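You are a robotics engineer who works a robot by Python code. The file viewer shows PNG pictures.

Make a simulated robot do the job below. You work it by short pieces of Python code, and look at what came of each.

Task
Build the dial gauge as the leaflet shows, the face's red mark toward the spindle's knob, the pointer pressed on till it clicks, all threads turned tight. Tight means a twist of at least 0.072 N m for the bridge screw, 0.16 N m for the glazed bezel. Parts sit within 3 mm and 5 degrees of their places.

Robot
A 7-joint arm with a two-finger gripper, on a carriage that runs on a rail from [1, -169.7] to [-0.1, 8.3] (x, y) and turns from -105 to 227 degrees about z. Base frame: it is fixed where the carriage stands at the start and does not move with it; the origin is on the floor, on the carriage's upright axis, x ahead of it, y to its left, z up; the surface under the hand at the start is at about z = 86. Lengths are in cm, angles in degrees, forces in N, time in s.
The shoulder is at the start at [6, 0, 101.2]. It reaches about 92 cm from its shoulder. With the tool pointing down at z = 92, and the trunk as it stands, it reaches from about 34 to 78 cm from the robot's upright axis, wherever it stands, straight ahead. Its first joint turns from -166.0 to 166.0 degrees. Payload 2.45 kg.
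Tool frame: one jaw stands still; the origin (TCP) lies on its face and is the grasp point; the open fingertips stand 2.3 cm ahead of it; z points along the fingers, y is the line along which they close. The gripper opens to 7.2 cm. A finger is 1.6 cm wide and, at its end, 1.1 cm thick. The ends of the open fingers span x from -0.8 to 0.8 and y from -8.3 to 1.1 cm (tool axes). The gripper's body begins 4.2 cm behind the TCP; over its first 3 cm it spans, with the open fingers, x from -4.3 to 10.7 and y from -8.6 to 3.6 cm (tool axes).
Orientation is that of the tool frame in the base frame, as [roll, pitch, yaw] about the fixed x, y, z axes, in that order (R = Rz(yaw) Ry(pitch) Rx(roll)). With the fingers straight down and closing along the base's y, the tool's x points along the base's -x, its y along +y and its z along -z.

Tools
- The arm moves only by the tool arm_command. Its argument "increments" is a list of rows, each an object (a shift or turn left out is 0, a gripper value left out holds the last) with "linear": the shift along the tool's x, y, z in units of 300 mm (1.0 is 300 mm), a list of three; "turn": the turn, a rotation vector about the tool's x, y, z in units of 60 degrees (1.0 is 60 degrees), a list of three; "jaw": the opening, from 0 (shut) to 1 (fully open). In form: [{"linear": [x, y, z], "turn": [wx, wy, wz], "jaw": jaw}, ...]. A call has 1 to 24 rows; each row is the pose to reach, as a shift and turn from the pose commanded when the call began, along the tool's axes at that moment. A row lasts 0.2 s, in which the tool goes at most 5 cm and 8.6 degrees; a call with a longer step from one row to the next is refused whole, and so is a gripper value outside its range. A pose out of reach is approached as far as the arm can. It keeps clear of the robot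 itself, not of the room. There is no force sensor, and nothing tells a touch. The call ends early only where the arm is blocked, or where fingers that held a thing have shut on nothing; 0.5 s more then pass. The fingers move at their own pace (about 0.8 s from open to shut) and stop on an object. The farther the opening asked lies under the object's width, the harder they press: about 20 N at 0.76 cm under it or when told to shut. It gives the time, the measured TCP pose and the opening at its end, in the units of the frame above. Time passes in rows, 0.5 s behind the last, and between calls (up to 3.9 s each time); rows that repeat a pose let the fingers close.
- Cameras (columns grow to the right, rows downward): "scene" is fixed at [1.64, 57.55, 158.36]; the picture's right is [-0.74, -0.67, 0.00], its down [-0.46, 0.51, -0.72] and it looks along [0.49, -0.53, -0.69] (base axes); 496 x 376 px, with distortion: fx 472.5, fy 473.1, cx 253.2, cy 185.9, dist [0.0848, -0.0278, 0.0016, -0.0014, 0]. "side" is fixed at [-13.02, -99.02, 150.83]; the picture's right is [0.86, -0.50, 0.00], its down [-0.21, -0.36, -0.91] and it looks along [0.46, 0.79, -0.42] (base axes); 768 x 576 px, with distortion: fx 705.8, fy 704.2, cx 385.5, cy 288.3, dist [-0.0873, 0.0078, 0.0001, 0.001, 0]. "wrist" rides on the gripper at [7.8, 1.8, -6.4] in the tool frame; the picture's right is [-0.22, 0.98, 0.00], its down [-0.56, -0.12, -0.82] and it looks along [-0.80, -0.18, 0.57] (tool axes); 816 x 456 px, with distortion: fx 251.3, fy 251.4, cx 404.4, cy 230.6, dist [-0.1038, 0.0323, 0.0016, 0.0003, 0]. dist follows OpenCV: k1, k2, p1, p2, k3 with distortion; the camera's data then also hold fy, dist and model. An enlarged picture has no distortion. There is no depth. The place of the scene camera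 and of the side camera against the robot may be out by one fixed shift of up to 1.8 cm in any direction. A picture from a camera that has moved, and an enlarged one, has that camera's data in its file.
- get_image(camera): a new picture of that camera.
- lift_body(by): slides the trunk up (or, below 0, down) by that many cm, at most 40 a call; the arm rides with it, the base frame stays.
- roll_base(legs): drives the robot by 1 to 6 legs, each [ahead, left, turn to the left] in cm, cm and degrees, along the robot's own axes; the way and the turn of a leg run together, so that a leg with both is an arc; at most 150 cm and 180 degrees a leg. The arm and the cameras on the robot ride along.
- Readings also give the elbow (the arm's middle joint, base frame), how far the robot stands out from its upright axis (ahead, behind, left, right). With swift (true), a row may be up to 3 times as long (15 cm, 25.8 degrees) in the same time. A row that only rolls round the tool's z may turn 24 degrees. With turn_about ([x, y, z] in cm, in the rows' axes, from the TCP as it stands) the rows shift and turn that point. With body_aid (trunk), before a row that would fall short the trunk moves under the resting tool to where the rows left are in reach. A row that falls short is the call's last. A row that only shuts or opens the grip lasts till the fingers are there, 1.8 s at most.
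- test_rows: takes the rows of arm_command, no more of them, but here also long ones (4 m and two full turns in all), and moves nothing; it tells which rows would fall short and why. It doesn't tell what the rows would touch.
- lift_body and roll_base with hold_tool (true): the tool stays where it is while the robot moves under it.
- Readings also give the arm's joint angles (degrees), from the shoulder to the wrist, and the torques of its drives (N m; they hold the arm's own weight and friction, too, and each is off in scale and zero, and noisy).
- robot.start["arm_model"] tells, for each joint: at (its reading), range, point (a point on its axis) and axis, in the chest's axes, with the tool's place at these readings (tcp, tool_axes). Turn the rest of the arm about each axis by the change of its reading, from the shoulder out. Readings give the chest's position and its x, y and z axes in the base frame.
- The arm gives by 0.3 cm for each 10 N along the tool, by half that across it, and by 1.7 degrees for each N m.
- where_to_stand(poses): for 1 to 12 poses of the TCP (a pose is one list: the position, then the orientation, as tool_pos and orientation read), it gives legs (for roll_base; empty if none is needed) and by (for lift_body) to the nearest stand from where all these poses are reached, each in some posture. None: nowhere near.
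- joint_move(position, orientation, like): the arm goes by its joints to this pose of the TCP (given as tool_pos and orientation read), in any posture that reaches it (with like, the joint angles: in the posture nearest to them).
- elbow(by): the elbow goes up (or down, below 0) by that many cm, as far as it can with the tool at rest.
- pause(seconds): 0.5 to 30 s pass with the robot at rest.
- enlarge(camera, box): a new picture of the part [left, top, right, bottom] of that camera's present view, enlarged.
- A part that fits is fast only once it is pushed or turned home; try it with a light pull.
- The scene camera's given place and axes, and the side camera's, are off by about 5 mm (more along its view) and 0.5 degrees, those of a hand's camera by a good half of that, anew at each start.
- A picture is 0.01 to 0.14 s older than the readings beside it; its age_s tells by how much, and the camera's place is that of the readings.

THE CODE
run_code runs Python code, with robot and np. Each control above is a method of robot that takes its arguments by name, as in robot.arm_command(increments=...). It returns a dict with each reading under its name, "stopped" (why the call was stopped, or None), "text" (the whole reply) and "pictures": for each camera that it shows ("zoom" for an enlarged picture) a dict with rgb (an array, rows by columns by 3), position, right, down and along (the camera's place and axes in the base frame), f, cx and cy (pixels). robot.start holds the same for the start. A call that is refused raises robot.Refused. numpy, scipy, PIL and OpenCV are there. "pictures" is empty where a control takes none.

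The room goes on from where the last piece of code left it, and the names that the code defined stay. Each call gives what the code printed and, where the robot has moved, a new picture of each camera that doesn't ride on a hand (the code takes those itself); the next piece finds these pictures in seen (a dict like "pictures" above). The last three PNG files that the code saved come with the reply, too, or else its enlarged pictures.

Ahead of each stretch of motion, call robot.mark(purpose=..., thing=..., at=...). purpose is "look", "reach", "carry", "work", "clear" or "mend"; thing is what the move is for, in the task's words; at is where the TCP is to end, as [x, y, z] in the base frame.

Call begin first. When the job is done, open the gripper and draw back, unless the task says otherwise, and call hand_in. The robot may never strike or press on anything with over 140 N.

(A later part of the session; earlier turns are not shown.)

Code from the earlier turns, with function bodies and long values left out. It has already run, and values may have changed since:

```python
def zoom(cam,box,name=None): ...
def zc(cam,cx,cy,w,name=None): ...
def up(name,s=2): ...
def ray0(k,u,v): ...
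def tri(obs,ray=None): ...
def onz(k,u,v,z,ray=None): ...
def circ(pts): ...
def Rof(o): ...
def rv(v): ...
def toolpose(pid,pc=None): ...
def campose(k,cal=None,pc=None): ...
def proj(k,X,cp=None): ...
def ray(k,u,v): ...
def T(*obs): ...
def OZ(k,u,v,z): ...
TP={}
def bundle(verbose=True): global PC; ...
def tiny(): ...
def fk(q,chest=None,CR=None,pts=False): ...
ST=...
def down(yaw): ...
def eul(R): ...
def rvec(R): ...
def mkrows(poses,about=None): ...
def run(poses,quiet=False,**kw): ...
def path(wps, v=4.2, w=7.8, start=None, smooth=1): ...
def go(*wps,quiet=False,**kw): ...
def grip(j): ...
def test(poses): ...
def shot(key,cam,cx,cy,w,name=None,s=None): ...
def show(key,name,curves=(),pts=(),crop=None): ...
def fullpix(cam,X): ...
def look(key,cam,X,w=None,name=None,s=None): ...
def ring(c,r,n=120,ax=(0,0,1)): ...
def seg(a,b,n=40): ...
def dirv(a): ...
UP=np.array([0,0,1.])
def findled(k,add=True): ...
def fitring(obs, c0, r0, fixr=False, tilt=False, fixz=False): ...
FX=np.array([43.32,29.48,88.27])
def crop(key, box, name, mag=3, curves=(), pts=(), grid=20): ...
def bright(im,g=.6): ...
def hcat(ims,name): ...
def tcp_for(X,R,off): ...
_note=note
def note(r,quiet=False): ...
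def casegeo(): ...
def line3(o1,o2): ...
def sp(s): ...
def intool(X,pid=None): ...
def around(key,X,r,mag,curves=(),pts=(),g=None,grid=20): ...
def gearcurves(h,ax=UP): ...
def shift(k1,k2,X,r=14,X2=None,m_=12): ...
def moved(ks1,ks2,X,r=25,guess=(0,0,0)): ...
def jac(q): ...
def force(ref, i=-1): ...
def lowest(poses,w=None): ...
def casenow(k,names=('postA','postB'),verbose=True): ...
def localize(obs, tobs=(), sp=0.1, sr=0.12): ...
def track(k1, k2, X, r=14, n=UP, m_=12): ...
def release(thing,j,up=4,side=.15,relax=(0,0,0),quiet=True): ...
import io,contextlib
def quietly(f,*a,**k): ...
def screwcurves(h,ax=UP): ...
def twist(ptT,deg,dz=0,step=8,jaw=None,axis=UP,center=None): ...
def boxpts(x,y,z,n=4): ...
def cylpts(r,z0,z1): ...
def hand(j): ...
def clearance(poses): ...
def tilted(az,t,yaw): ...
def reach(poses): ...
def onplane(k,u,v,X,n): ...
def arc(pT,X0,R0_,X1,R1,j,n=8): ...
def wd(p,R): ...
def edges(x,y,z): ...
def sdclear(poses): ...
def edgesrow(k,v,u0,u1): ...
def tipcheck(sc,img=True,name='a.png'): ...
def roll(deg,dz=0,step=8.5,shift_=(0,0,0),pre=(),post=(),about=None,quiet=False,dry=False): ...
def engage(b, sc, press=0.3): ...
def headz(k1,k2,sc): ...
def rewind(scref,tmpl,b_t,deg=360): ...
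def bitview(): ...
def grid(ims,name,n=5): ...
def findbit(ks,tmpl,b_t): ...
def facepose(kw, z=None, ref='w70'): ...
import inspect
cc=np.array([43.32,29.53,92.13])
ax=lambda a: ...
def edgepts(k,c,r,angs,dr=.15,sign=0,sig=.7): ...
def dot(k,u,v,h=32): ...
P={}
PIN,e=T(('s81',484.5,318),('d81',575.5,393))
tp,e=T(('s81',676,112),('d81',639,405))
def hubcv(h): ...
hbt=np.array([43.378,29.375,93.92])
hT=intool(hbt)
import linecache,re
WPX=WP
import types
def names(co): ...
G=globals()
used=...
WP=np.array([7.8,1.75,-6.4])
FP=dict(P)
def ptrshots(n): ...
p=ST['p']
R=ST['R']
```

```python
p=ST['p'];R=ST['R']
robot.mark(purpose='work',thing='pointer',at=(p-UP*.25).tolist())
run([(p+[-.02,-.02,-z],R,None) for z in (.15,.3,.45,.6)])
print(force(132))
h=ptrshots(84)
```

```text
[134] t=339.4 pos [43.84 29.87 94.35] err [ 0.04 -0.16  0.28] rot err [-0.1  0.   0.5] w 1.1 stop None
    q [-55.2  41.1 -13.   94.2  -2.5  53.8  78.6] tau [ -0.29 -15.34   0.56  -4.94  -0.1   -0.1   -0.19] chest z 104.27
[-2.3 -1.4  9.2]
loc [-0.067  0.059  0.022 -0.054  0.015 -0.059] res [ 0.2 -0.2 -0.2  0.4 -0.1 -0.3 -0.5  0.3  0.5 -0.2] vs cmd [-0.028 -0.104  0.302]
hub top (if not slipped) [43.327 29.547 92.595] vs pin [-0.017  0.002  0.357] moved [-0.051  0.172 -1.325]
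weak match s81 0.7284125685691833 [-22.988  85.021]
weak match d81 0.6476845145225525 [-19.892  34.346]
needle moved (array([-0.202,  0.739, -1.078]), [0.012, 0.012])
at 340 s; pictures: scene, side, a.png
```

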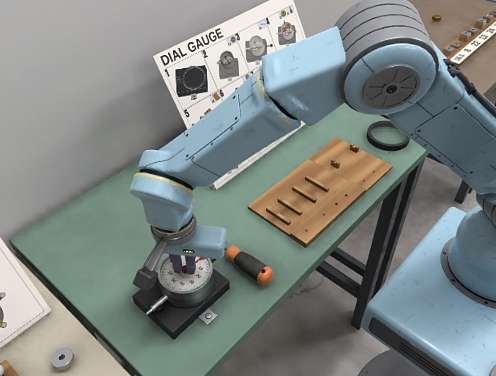

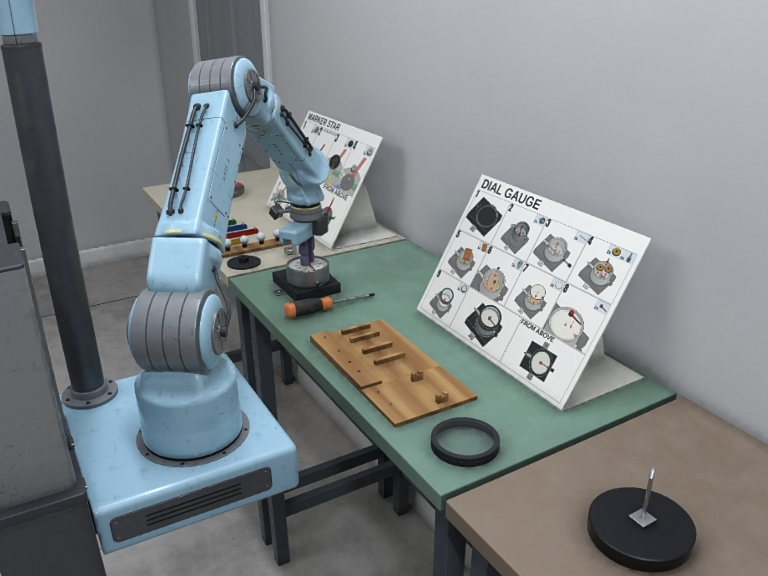

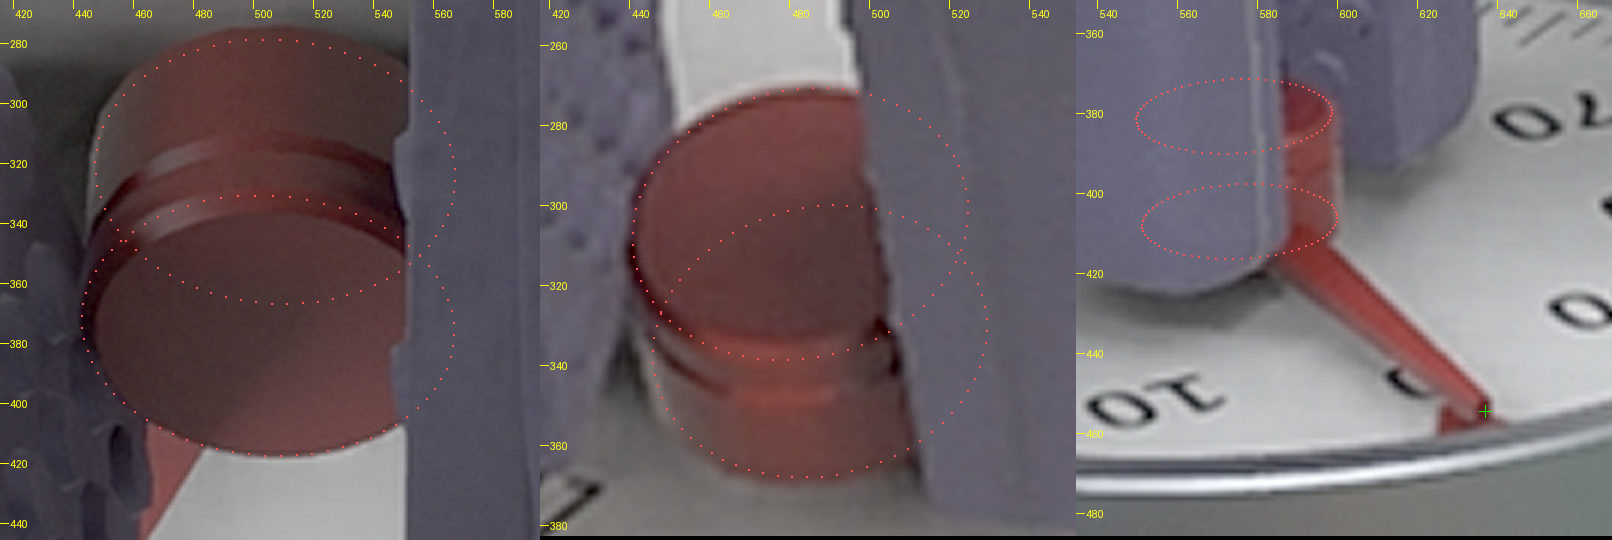

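```python
p=ST['p'];R=ST['R']
r=run([(p+[0,0,-z],R,None) for z in (.15,.3,.42)])
print(force(132));print(r['text'][:900])
h=ptrshots(85)
```

```text
[135] t=340.2 pos [43.82 29.84 94.31] err [ 0.02 -0.19  0.66] rot err [-0.1 -0.1  0.5] w 1.1 stop None
    q [-55.2  41.1 -13.   94.3  -2.5  53.7  78.6] tau [ -0.74 -10.42   1.08  -2.52   0.05  -0.07  -0.13] chest z 104.24
[-1.7 -1.8 18.4]
clock: 340.2
tool_pos: [43.82, 29.84, 94.31]
orientation: [-180.0, 0.1, 124.5]
gripper_width: 1.1
joint angles: [-55.2, 41.1, -13.0, 94.3, -2.5, 53.7, 78.6]
joint torques: [-0.74, -10.42, 1.08, -2.52, 0.05, -0.07, -0.13]
elbow: [23.56, 13.6, 132.56]
joints allow a turn about the tool's z of: [190.0, -290.0]
trunk travel left (down, up): [-52.5, 6.5]
robot x, y, heading: [0.26, -10.0, 0.2]
stands out: [49.5, 22.8, 50.2, 180.8]
chest position: [0.15, -10.03, 104.24]
chest axes: [[1.0, 0.0, 0.0007], [0.0, 1.0, 0.0007], [-0.0007, -0.0007, 1.0]]
loc [-0.071  0.058  0.033 -0.045  0.004 -0.058] res [ 0.1 -0.2 -0.1  0.4 -0.2 -0.3 -0.4  0.4  0.4 -0.2] vs cmd [-0.051 -0.135  0.693]
hub top (if not slipped) [43.306 29.518 92.565] vs pin [-0.038 -0.027  0.326] moved [-0.072  0.143 -1.355]
weak match s81 0.7416067123413086 [-20.341  85.916]
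weak match d81 0.6410098671913147 [-20.491  35.383]
needle moved (array([-0.23 ,  0.717, -1.092]), [0.01, 0.01])
at 340 s; pictures: scene, side, a.png
```

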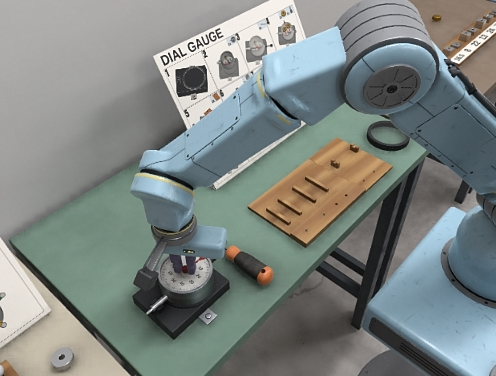

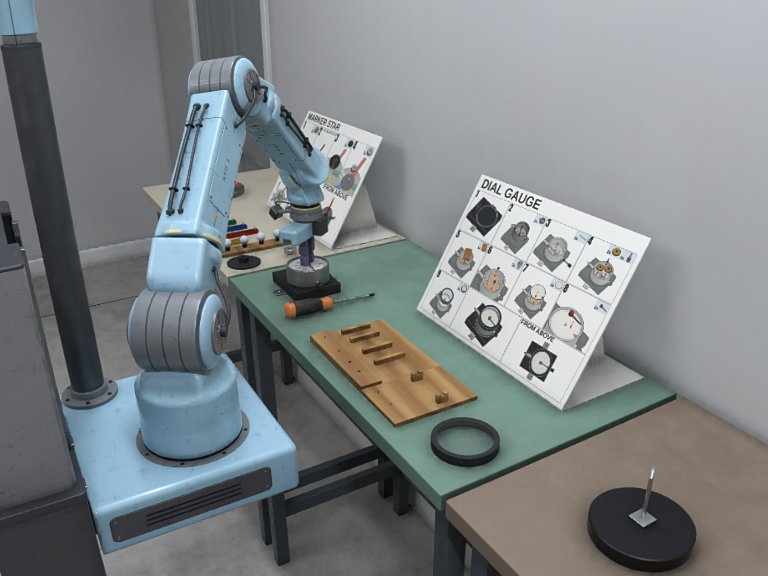

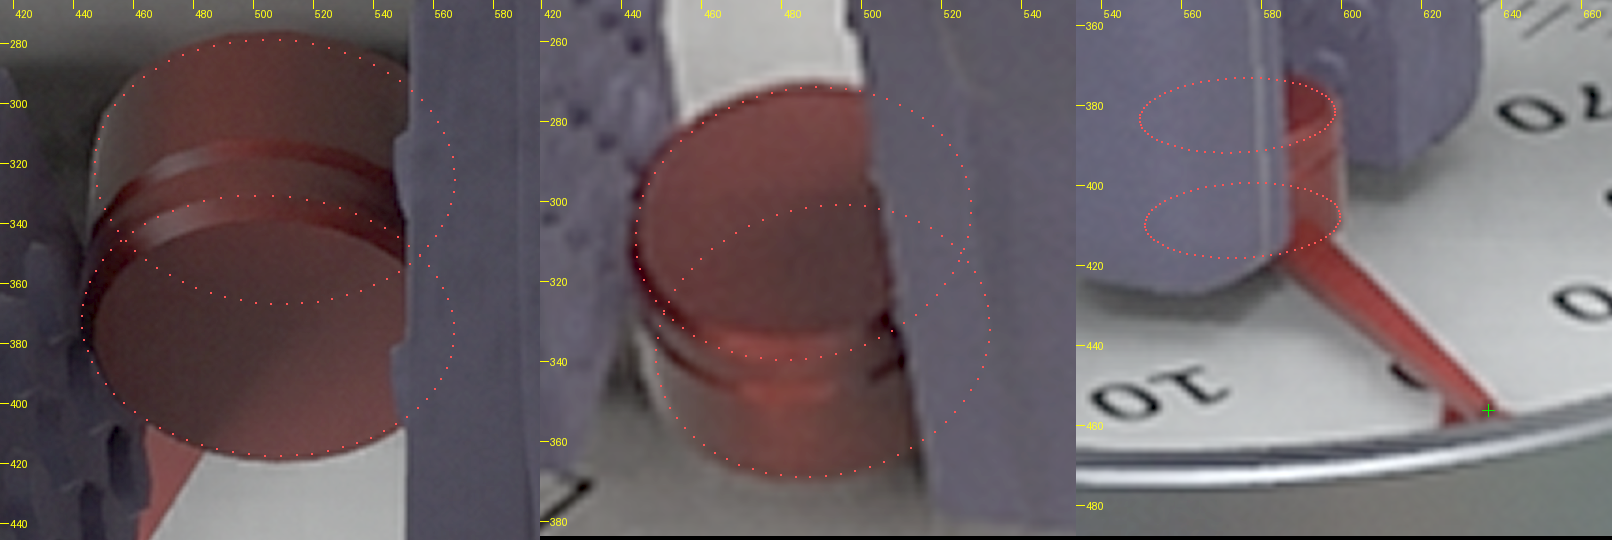

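```python
p=ST['p'];R=ST['R']
r=run([(p+[0.02*z,0.02*z,z],R,None) for z in (.35,.7,.9,1.05)])
print(force(132))
h=ptrshots(86)
for X in ([43.3,24.4,89.8],[43.3,22.9,89.3],cc+dirv(246)*4.58): print(shift('d85','d86',np.array(X),14))
for X in ([43.3,34.2,89.7],[43.3,23,89.5],FP['30']): print(shift('s85','s86',np.array(X),14))
```

```text
[136] t=341.5 pos [43.75 29.97 94.4 ] err [-0.07 -0.08 -0.3 ] rot err [-0.2  0.1  0.5] w 1.1 stop None
    q [-55.3  41.1 -13.   94.   -2.7  54.2  78.5] tau [ -1.24 -22.34  -0.08  -7.2   -0.05   0.06  -0.11] chest z 104.24
[-0.5 -0.6 -3.3]
loc [ 0.041 -0.011  0.046 -0.077 -0.015 -0.053] res [ 0.3  0.  -0.3  0.5  0.1 -0.2 -0.4  0.3  0.5 -0.4] vs cmd [-0.031 -0.095 -0.254]
hub top (if not slipped) [43.343 29.574 92.67 ] vs pin [-0.001  0.029  0.431] moved [-0.035  0.199 -1.25 ]
weak match s81 0.6582955718040466 [-25.562  81.298]
weak match d81 0.6580193638801575 [-6.012 43.646]
needle moved (array([ 0.058,  0.591, -1.333]), [0.009, 0.009])
(array([-0.375, -0.375]), 0.9938361048698425)
(array([-0.375, -0.375]), 0.990139901638031)
(array([-0.375, -0.375]), 0.9919140934944153)
(array([-2.,  0.]), 0.9926393628120422)
(array([17.5, -1.5]), 0.8306227326393127)
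(array([-2. ,  0.5]), 0.9960888028144836)
at 342 s; pictures: scene, side, a.png
```

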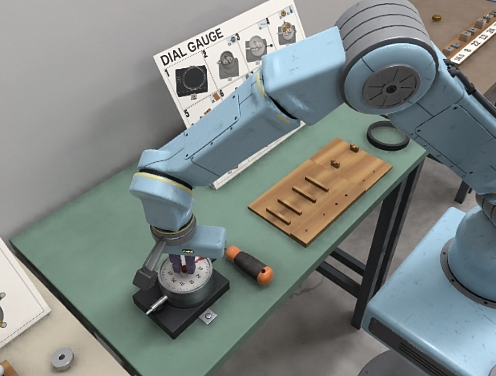

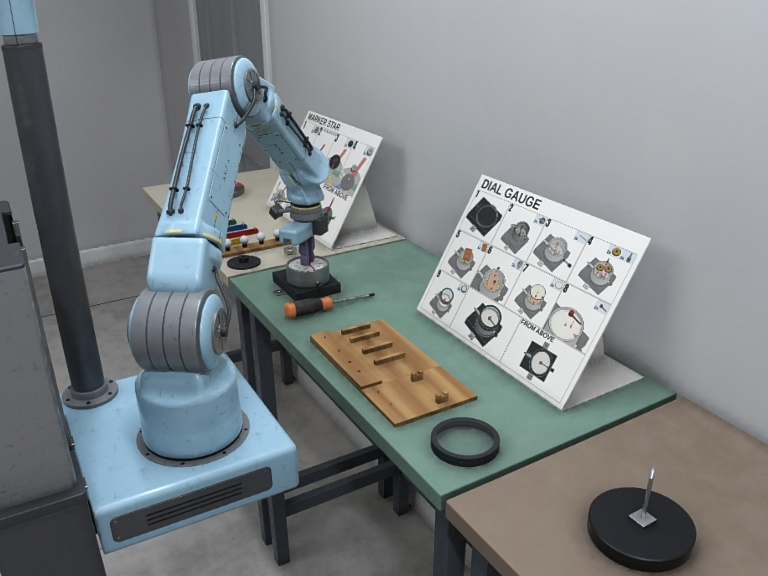

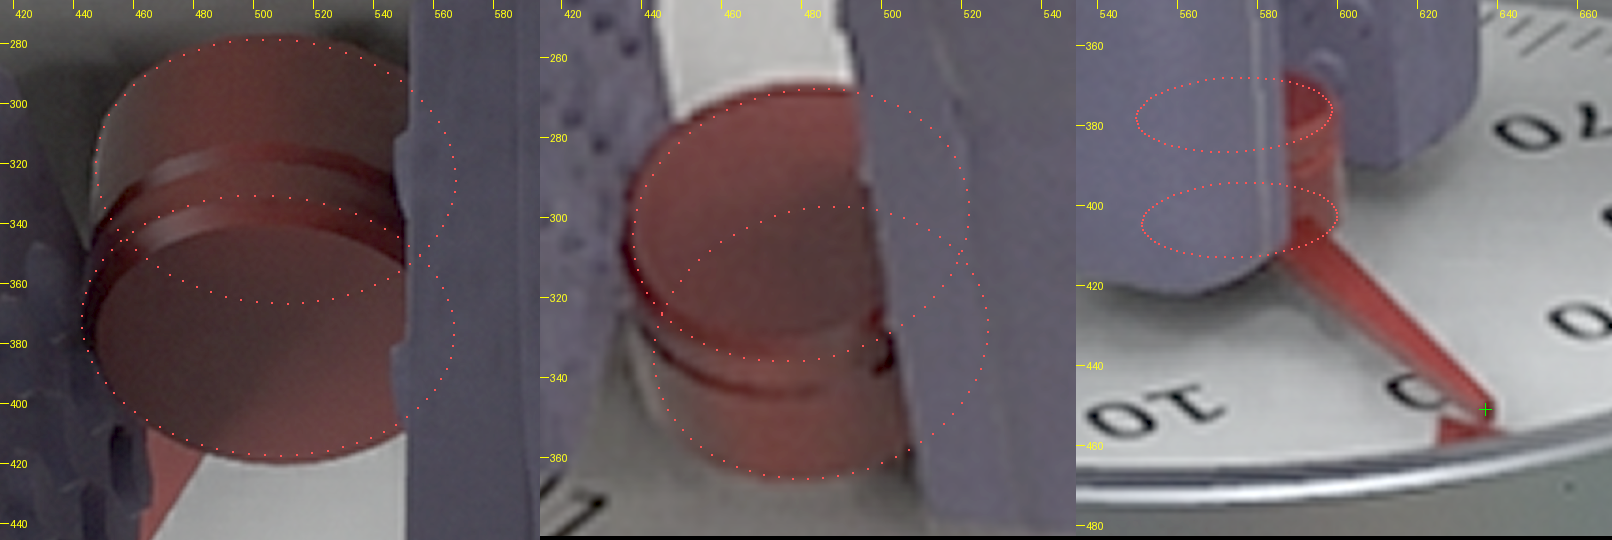

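```python
p=ST['p'];R=ST['R']
r=run([(p+[0,0,z],R,None) for z in (.08,.16)])
print(force(132))
h=ptrshots(87)
for X in ([43.3,24.4,89.8],[43.3,22.9,89.3],cc+dirv(246)*4.58,cc+dirv(150)*4.58,cc+dirv(340)*4.58): print(shift('d85','d87',np.array(X),14))
for X in ([43.3,34.2,89.7],FP['30']): print(shift('s85','s87',np.array(X),14))
```

```text
[137] t=342.1 pos [43.83 30.07 94.65] err [ 0.01  0.02 -0.21] rot err [-0.1  0.   0.5] w 1.1 stop None
    q [-55.3  40.9 -13.1  94.1  -2.7  54.1  78.5] tau [ -1.25 -22.84   0.03  -7.89  -0.11   0.36  -0.17] chest z 104.24
[ 0.1 -0.2 -5.5]
loc [-0.047 -0.094 -0.165  0.06   0.11  -0.065] res [ 0.7 -0.9 -0.9  0.1  0.4 -0.9 -1.2  0.4  0.5  1.2] vs cmd [-0.038 -0.078 -0.375]
hub top (if not slipped) [43.334 29.598 92.709] vs pin [-0.01   0.053  0.47 ] moved [-0.044  0.223 -1.211]
weak match s81 0.6560198068618774 [-26.575  77.939]
weak match d81 0.6584504246711731 [-16.608  30.228]
needle moved (array([-0.122,  0.727, -0.989]), [0.007, 0.007])
(array([ 0.   , -2.625]), 0.991304337978363)
(array([ 0.  , -2.25]), 0.9859304428100586)
(array([ 0.75, -3.  ]), 0.9934757351875305)
(array([-0.75 , -1.875]), 0.9704350233078003)
(array([ 0.375, -3.   ]), 0.9771221876144409)
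(array([-2.5, -3.5]), 0.9908459782600403)
(array([-2. , -4.5]), 0.9970986843109131)
at 342 s; pictures: scene, side, a.png
```

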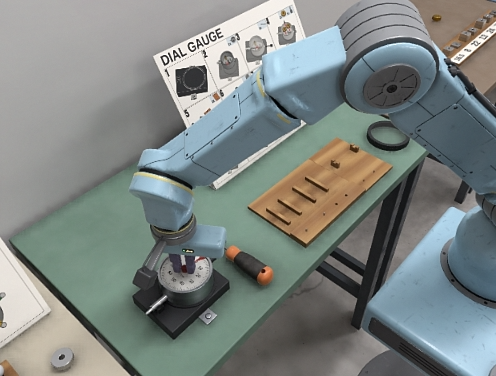

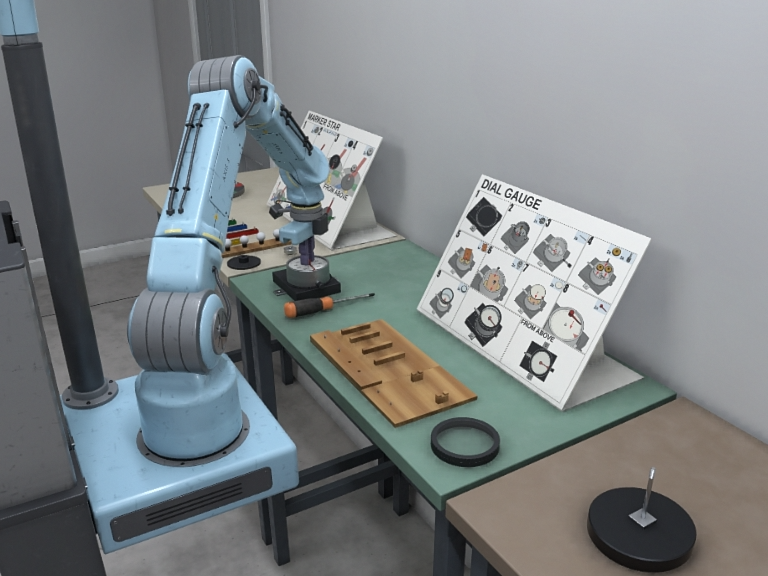

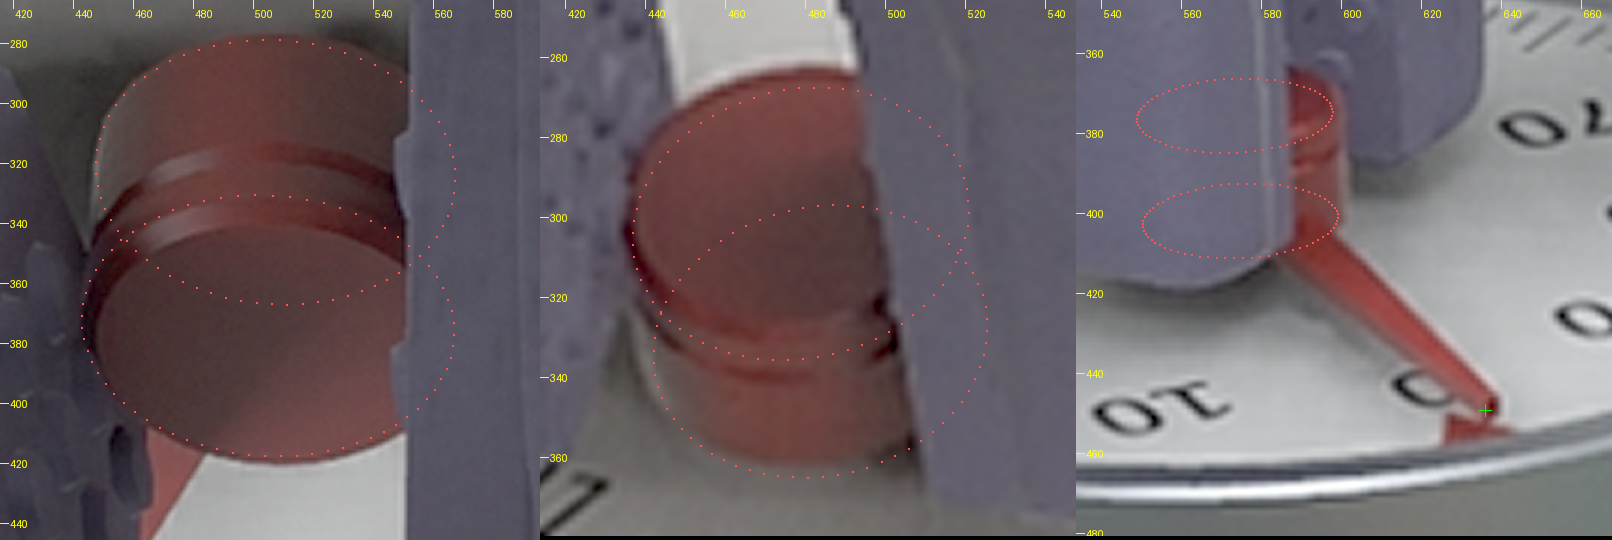

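```python
p=ST['p']+[0,-.02,-.45];R=ST['R']
run([(p+UP*.22,R,None),(p,R,None)])
release('pointer',2.2,up=4,side=.15)
shot('w88','wrist',408,130,330,'a.png');look('s88','scene',FX+UP*2.5,82,'b.png');look('d88','side',FX+UP*3,128,'c.png')
```

```text
[138] t=342.8 pos [43.82 29.96 94.31] err [-0.   -0.07 -0.1 ] rot err [-0.1  0.   0.5] w 1.1 stop None
    q [-55.3  41.1 -13.   94.2  -2.6  53.9  78.5] tau [ -0.75 -19.2    0.35  -6.21  -0.08   0.19  -0.1 ] chest z 104.26
at 345 s; pictures: scene, side, a.png, b.png, c.png
```

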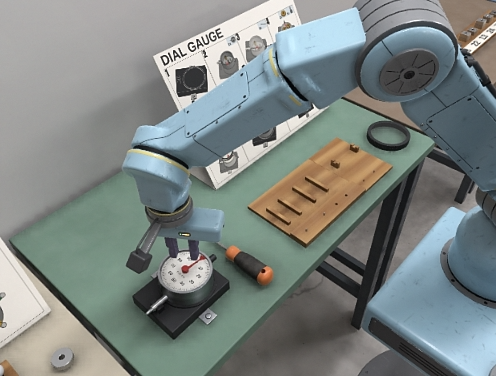

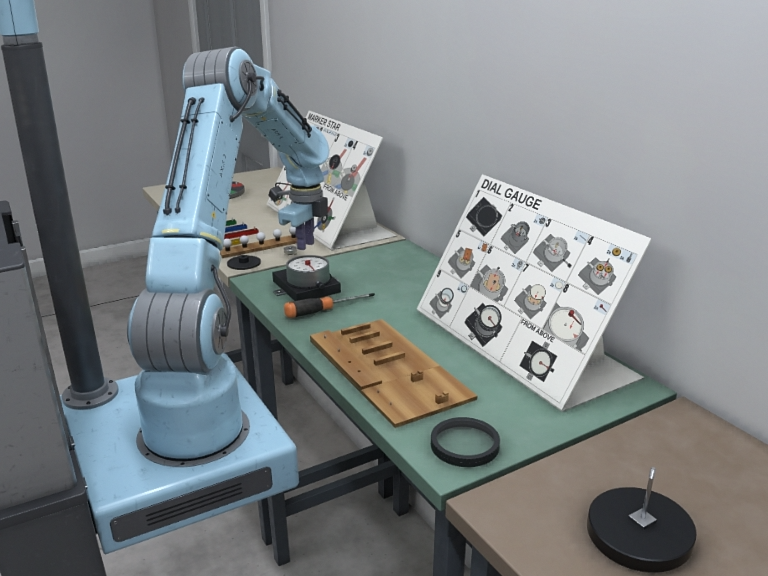

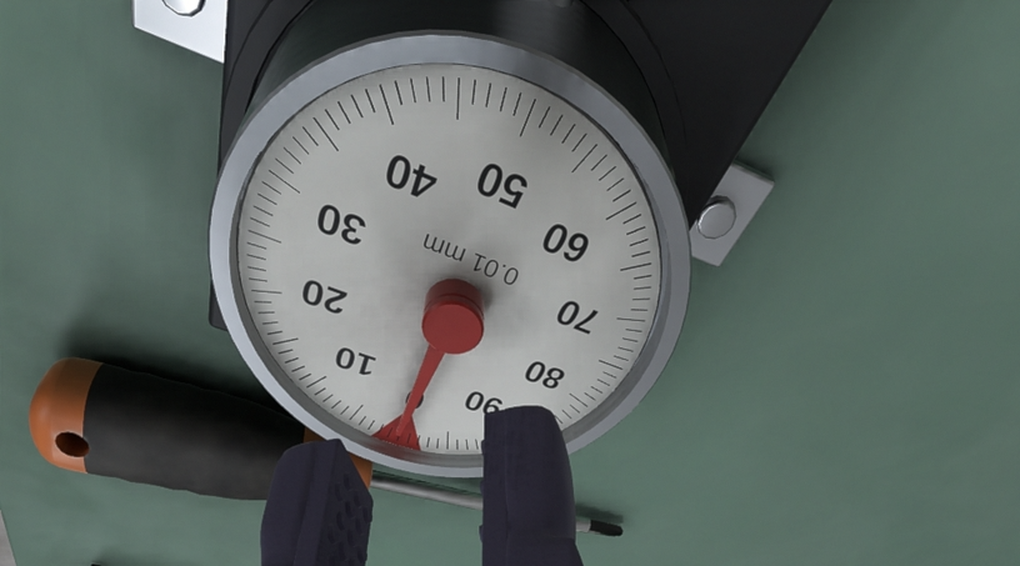

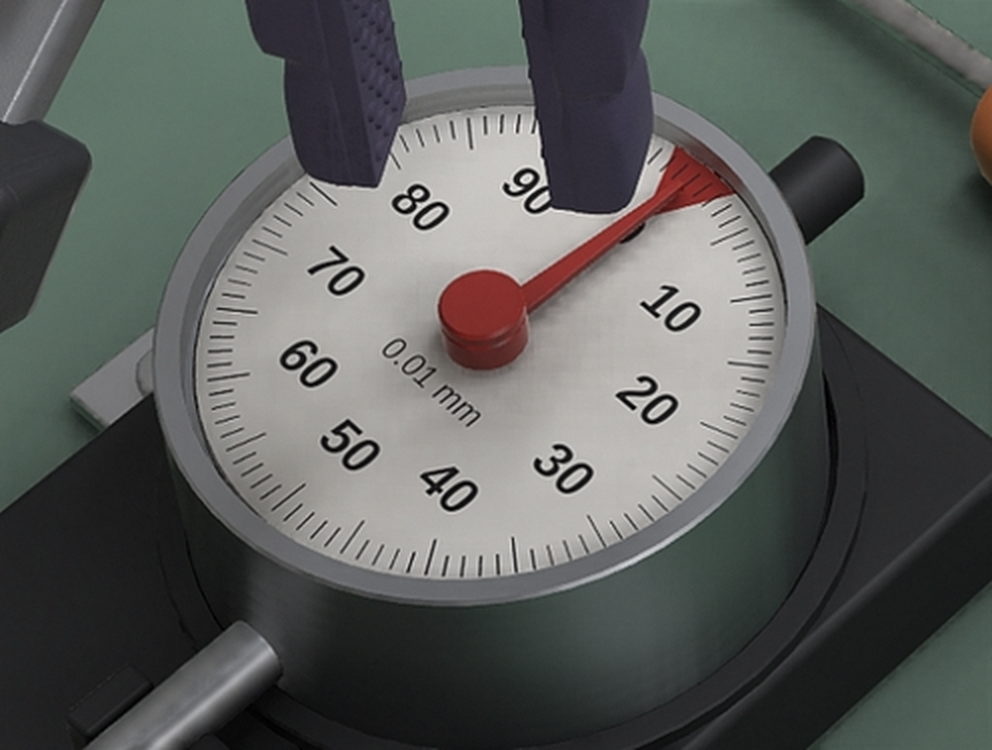

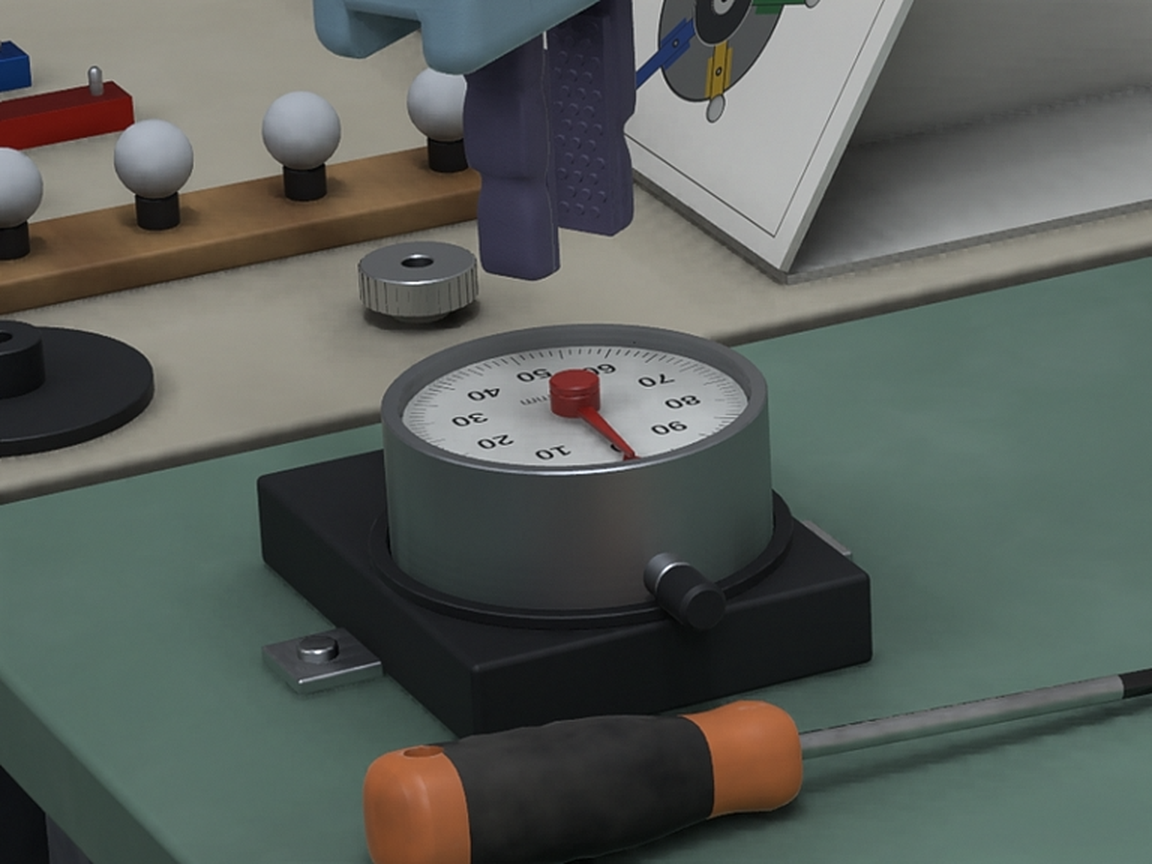

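```python
look('sb','scene',[39.9,-32.5,87],60);look('db','side',[39.9,-32.5,87],100)
c0,e=T(('sb',512,352),('db',567,393));print(c0,e)
for it in range(2):
    xi=fitring({k:edgepts(k,c0,4.24,range(0,360,8),dr=.25) for k in('sb','db')},c0,4.24);c0=xi[:3]
xo=fitring({'sb':edgepts('sb',c0,5.0,range(215,370,6),dr=.2),'db':edgepts('db',c0,5.0,range(-25,130,6),dr=.2)},c0,5.0,fixz=True)
BZ=c0.copy()
cv=[ring(BZ,5.0),ring(BZ,4.22),ring(BZ-UP*.8,4.22),ring([BZ[0],BZ[1],86.03],5.03),ring([BZ[0],BZ[1],86.03],4.63)]
bright(show('sb',None,cv),.6).save('b.png');bright(show('db',None,cv),.6).save('c.png')
hcat([bright(crop('db',(160,280,320,500),None,4),.5),bright(crop('db',(820,280,980,500),None,4),.5)],'a.png')
for k in ['s88']: print(T(('s88',482,304),('d88',574.5,379)))
o={'s88':edgepts('s88',cc,4.585,range(0,360,10)),'d88':edgepts('d88',cc,4.585,range(0,360,10))};x1=fitring(o,cc,4.585)
```

```text
[ 39.813 -32.398  87.56 ] [0.032, 0.032]
ring [ 39.812 -32.352  87.616   4.235   0.      0.   ] rms 0.041
ring [ 39.824 -32.352  87.61    4.246   0.      0.   ] rms 0.022
ring [ 39.837 -32.35   87.61    4.994   0.      0.   ] rms 0.01
(array([43.335, 29.557, 92.592]), [0.018, 0.018])
ring [43.323 29.563 92.139  4.599 -0.    -0.   ] rms 0.032
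at 345 s; pictures: b.png, c.png, a.png
```

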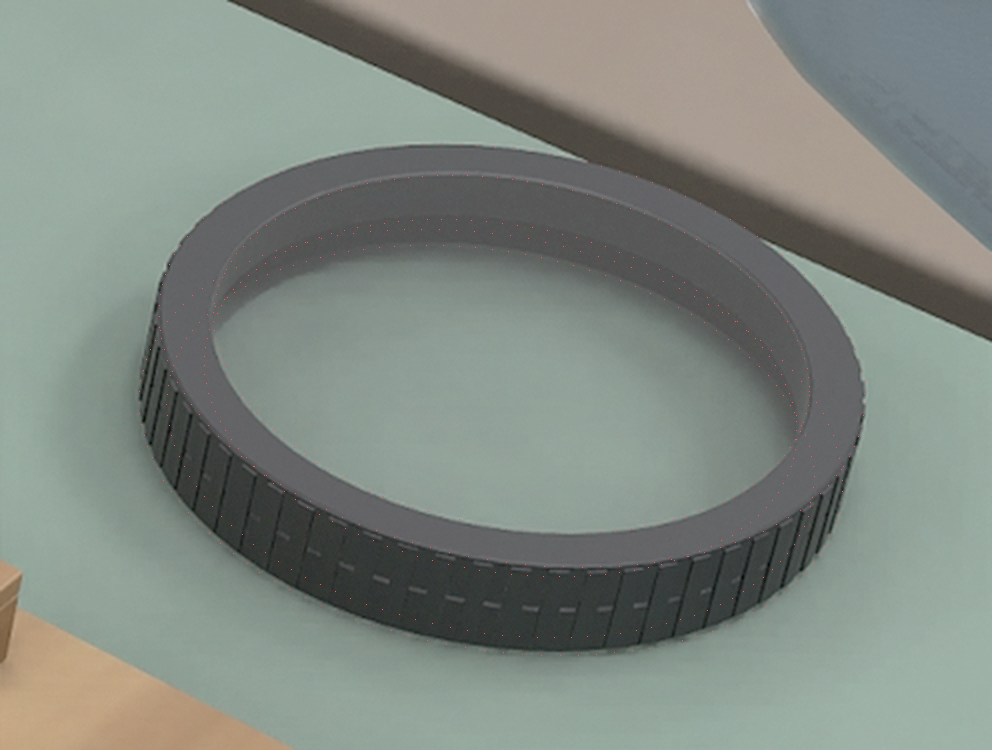

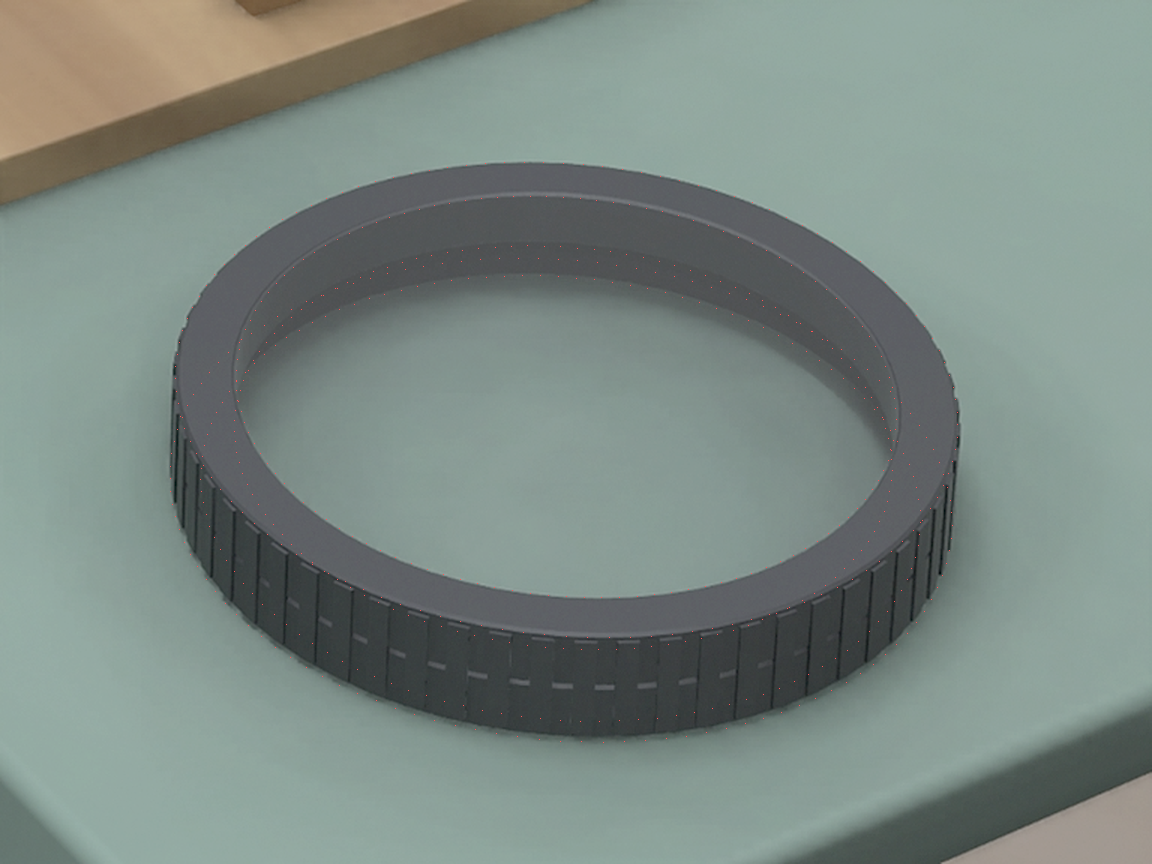

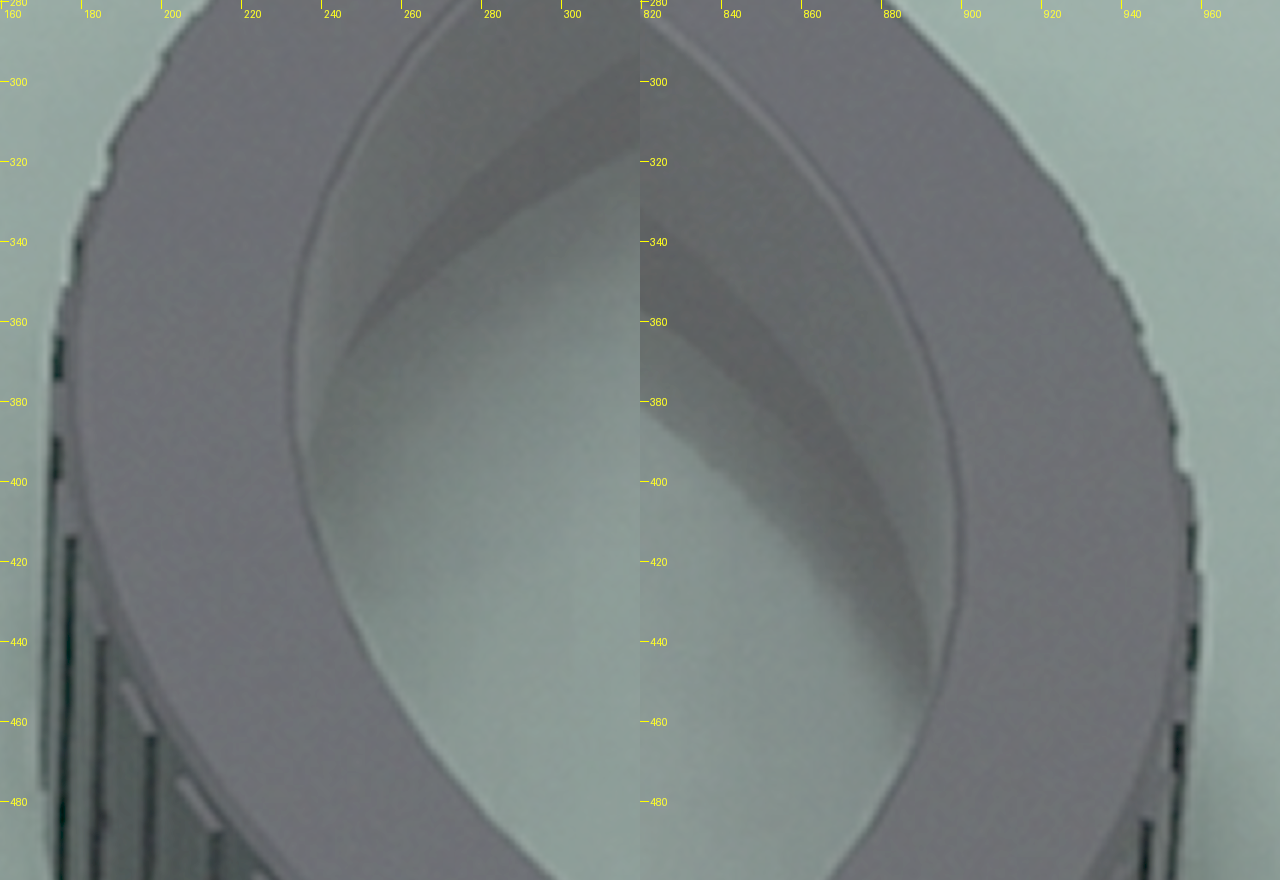

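```python
print([(j['range']) for j in robot.start['arm_model']['joints']] if 'joints' in robot.start['arm_model'] else robot.start['arm_model'])
def flat(psi,pitch=0,rl=0):  # fingers level, pointing to azimuth psi, fixed finger below; pitch>0 tips down
    return rv([0,0,psi])@rv([0,pitch,0])@rv([rl,0,0])@np.array([[0,0,1],[-1,0,0],[0,-1,0.]])
print(np.linalg.det(flat(0)),eul(flat(0)))
# table's front edge near the bezel
look('de','side',[31,-31,86],170,'a.png');look('se','scene',[31,-31,86],100,'b.png')
for S_ in (56,):
    s=np.array([0,S_,0])
    w=[(np.array([46,-30,88.7])+s,down(0),5),(np.array([38.6,-30,88.7])+s,down(0),5),(np.array([38.6,-30,94])+s,down(0),5),(np.array([24,-32.35,90])+s,flat(0),3),(np.array([24,-32.35,85.8])+s,flat(0),3),(np.array([26.8,-32.35,85.9])+s,flat(0),3),(np.array([28,-32.35,92])+s,flat(0),3),(np.array([36.6,29.5,96]),flat(0),3),(np.array([36.6,29.5,92.1]),flat(0,3),3),(np.array([34,29.5,93]),flat(0,3),3),(np.array([39.7,29.5,99]),down(90),7)]
    rows=path(w);reach(rows)
    for k in (len(rows)//2,):
        print(robot.test_rows(increments=mkrows([(a,b,c_) for a,b,c_ in w[:6]])))
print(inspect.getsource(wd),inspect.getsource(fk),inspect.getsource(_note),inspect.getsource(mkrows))
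```

```text
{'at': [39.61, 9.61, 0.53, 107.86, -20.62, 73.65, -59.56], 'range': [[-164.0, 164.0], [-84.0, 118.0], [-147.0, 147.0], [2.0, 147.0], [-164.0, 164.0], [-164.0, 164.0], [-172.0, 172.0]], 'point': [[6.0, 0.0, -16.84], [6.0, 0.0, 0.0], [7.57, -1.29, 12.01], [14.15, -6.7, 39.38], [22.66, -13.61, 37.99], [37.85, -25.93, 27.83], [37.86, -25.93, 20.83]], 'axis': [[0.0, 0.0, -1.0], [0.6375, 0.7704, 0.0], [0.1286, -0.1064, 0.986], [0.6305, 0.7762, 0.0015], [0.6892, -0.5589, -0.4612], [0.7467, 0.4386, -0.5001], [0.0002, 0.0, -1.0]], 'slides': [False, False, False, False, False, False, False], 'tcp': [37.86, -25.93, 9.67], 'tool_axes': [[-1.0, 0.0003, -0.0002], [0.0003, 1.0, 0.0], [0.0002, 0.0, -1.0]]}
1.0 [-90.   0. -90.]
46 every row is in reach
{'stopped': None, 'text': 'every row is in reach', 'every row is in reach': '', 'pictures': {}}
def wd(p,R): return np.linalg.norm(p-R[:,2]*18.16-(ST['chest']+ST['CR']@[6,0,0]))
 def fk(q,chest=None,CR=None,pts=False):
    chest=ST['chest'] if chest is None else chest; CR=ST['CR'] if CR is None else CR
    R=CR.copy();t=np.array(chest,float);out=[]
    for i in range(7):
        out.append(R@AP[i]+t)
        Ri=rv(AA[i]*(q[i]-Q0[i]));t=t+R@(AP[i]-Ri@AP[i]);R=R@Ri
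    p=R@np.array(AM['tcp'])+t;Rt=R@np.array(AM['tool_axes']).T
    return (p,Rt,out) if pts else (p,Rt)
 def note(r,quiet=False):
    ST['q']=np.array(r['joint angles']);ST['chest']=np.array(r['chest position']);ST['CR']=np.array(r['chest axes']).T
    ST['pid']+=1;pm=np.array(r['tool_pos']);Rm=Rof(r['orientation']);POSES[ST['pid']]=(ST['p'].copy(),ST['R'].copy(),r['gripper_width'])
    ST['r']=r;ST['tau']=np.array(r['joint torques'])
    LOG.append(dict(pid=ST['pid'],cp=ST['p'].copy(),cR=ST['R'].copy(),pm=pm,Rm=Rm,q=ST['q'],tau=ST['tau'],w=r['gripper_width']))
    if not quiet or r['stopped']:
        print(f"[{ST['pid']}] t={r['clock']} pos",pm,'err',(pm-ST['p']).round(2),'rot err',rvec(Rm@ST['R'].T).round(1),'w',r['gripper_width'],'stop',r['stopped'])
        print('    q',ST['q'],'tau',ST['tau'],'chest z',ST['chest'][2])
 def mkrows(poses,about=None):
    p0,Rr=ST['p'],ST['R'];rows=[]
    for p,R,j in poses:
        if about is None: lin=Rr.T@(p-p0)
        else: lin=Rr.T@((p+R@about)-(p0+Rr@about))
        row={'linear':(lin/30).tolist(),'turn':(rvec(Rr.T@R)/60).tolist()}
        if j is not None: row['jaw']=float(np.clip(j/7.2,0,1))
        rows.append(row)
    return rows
at 345 s; pictures: scene, side, a.png, b.png
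```

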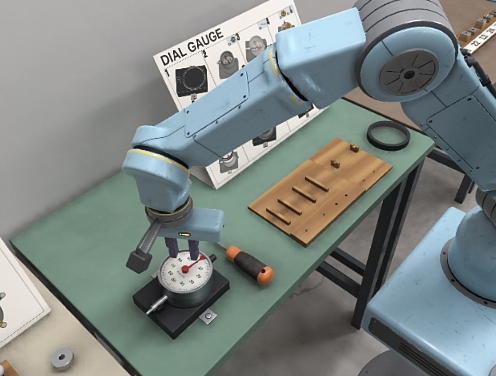

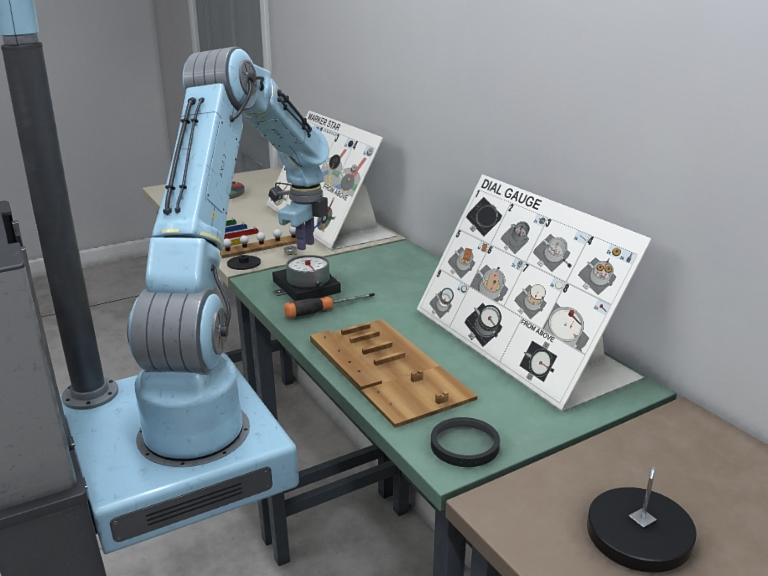

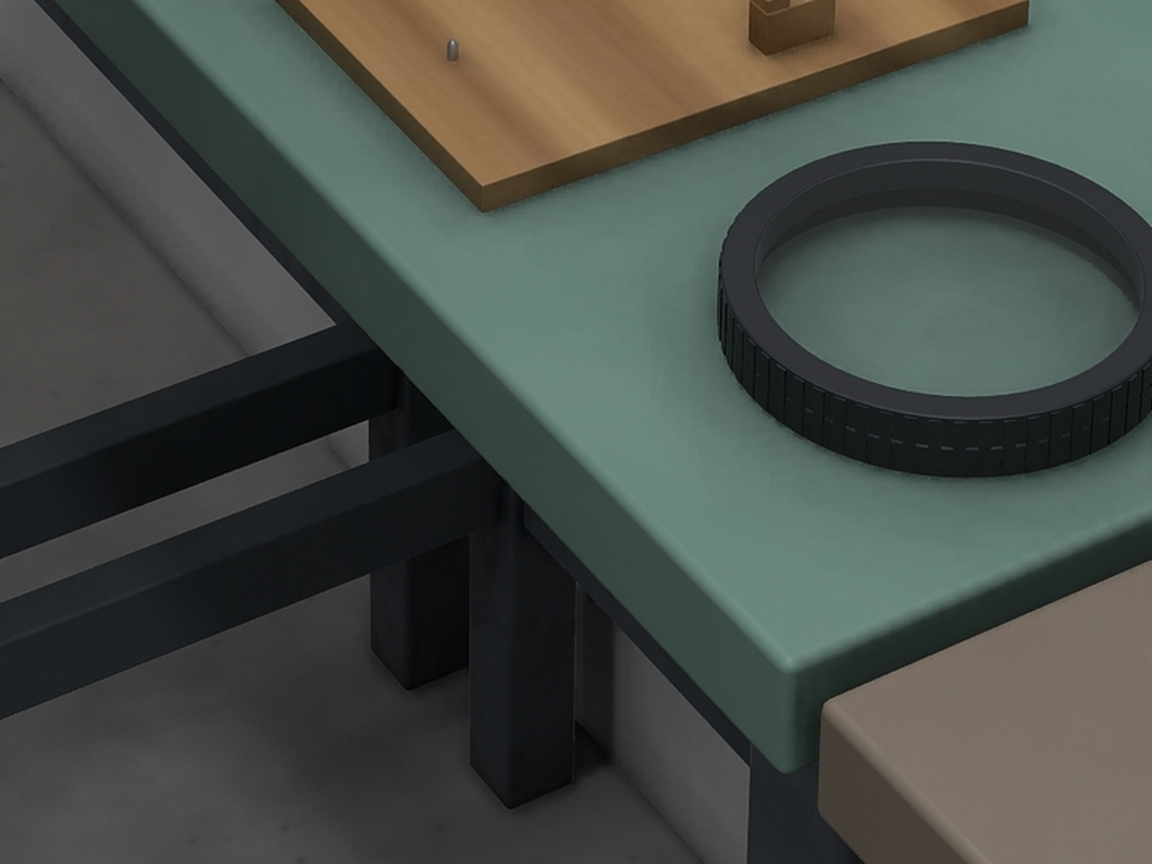

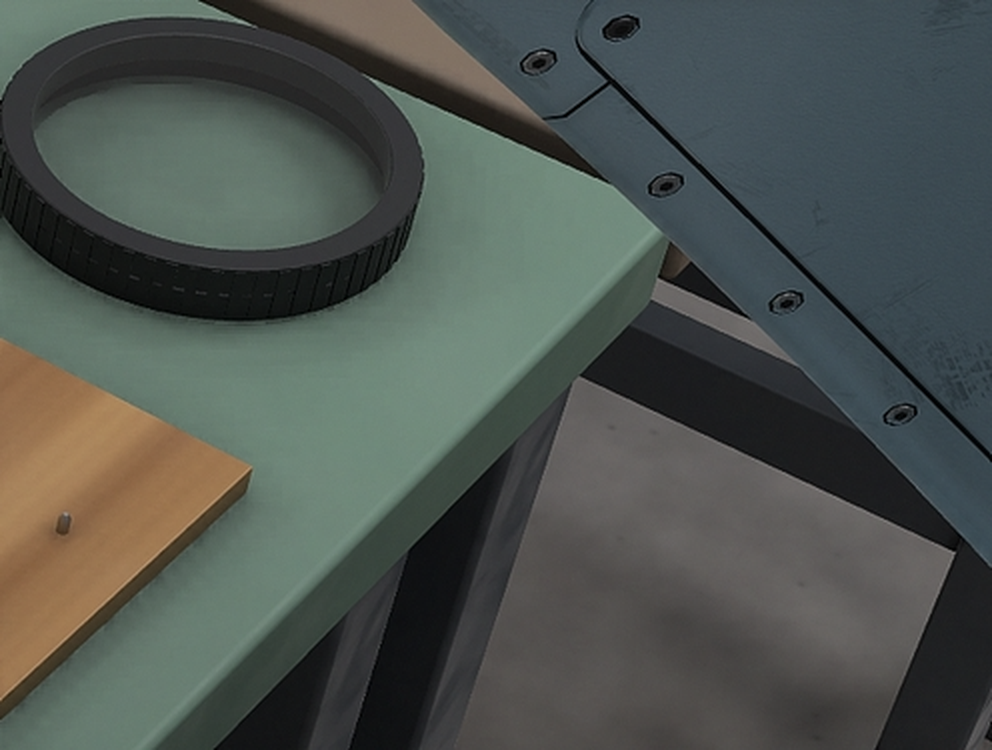

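```python
for uv in [(791,668),(400,290),(130,25),(828,710),(980,863)]: print(OZ('de',*uv,85.98))
for uv in [(660,240),(400,487),(150,735)]: print(OZ('se',*uv,85.98))
TRC,e=T(('de',484,185),('se',250,469));TPN,e2=T(('de',452.5,40),('se',65,514));print(TRC,e,TPN,e2)
shot('dfull','side',384,288,768,s=1)
for uv in [(298,452),(98,525)]: print('platform',OZ('dfull',*uv,79.2))
for S_ in (50,52,54):
    s=np.array([0,S_,0])
    w=[(np.array([46,-30,88.7])+s,down(0),5),(np.array([38.6,-30,88.7])+s,down(0),5),(np.array([38.6,-30,94])+s,down(0),5),(np.array([24,-32.35,90])+s,flat(0),3),(np.array([24,-32.35,85.5])+s,flat(0),3),(np.array([26.8,-32.35,85.7])+s,flat(0),3),(np.array([28,-32.35,92])+s,flat(0),3),(np.array([36.6,-32.35,96])+s,flat(0),3)]
    reach(path(w))
tiny()
```

```text
[ 30.818 -39.486  85.98 ]
[ 30.261 -24.853  85.98 ]
[ 29.87  -12.353  85.98 ]
[ 30.763 -40.856  85.98 ]
[ 30.853 -45.748  85.98 ]
[ 30.611 -38.196  85.98 ]
[ 30.799 -25.954  85.98 ]
[ 30.792 -15.137  85.98 ]
[ 33.336 -23.349  86.758] [0.026, 0.026] [ 35.331 -18.621  87.312] [0.002, 0.002]
platform [ 20.214 -14.253  79.2  ]
platform [-11.042 -14.841  79.2  ]
33 would fall short: row 18, 19, 20, 21, 22 (row 18: the arm would meet the robot's body; short by 1.5 cm and 12.0 degrees; another posture of the arm reaches the last pose; with body_aid the robot looks for a place from which the rows are in reach)
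33 would fall short: row 18, 19, 20, 21, 22 (row 18: the arm would meet the robot's body; short by 0.5 cm and 4.0 degrees; another posture of the arm reaches the last pose; with body_aid the robot looks for a place from which the rows are in reach)
33 would fall short: row 20, 21, 22 (row 20: the arm would meet the robot's body; short by 1.4 cm and 5.0 degrees; another posture of the arm reaches the last pose; with body_aid the robot looks for a place from which the rows are in reach)
at 345 s; pictures: scene, side, t.png
```

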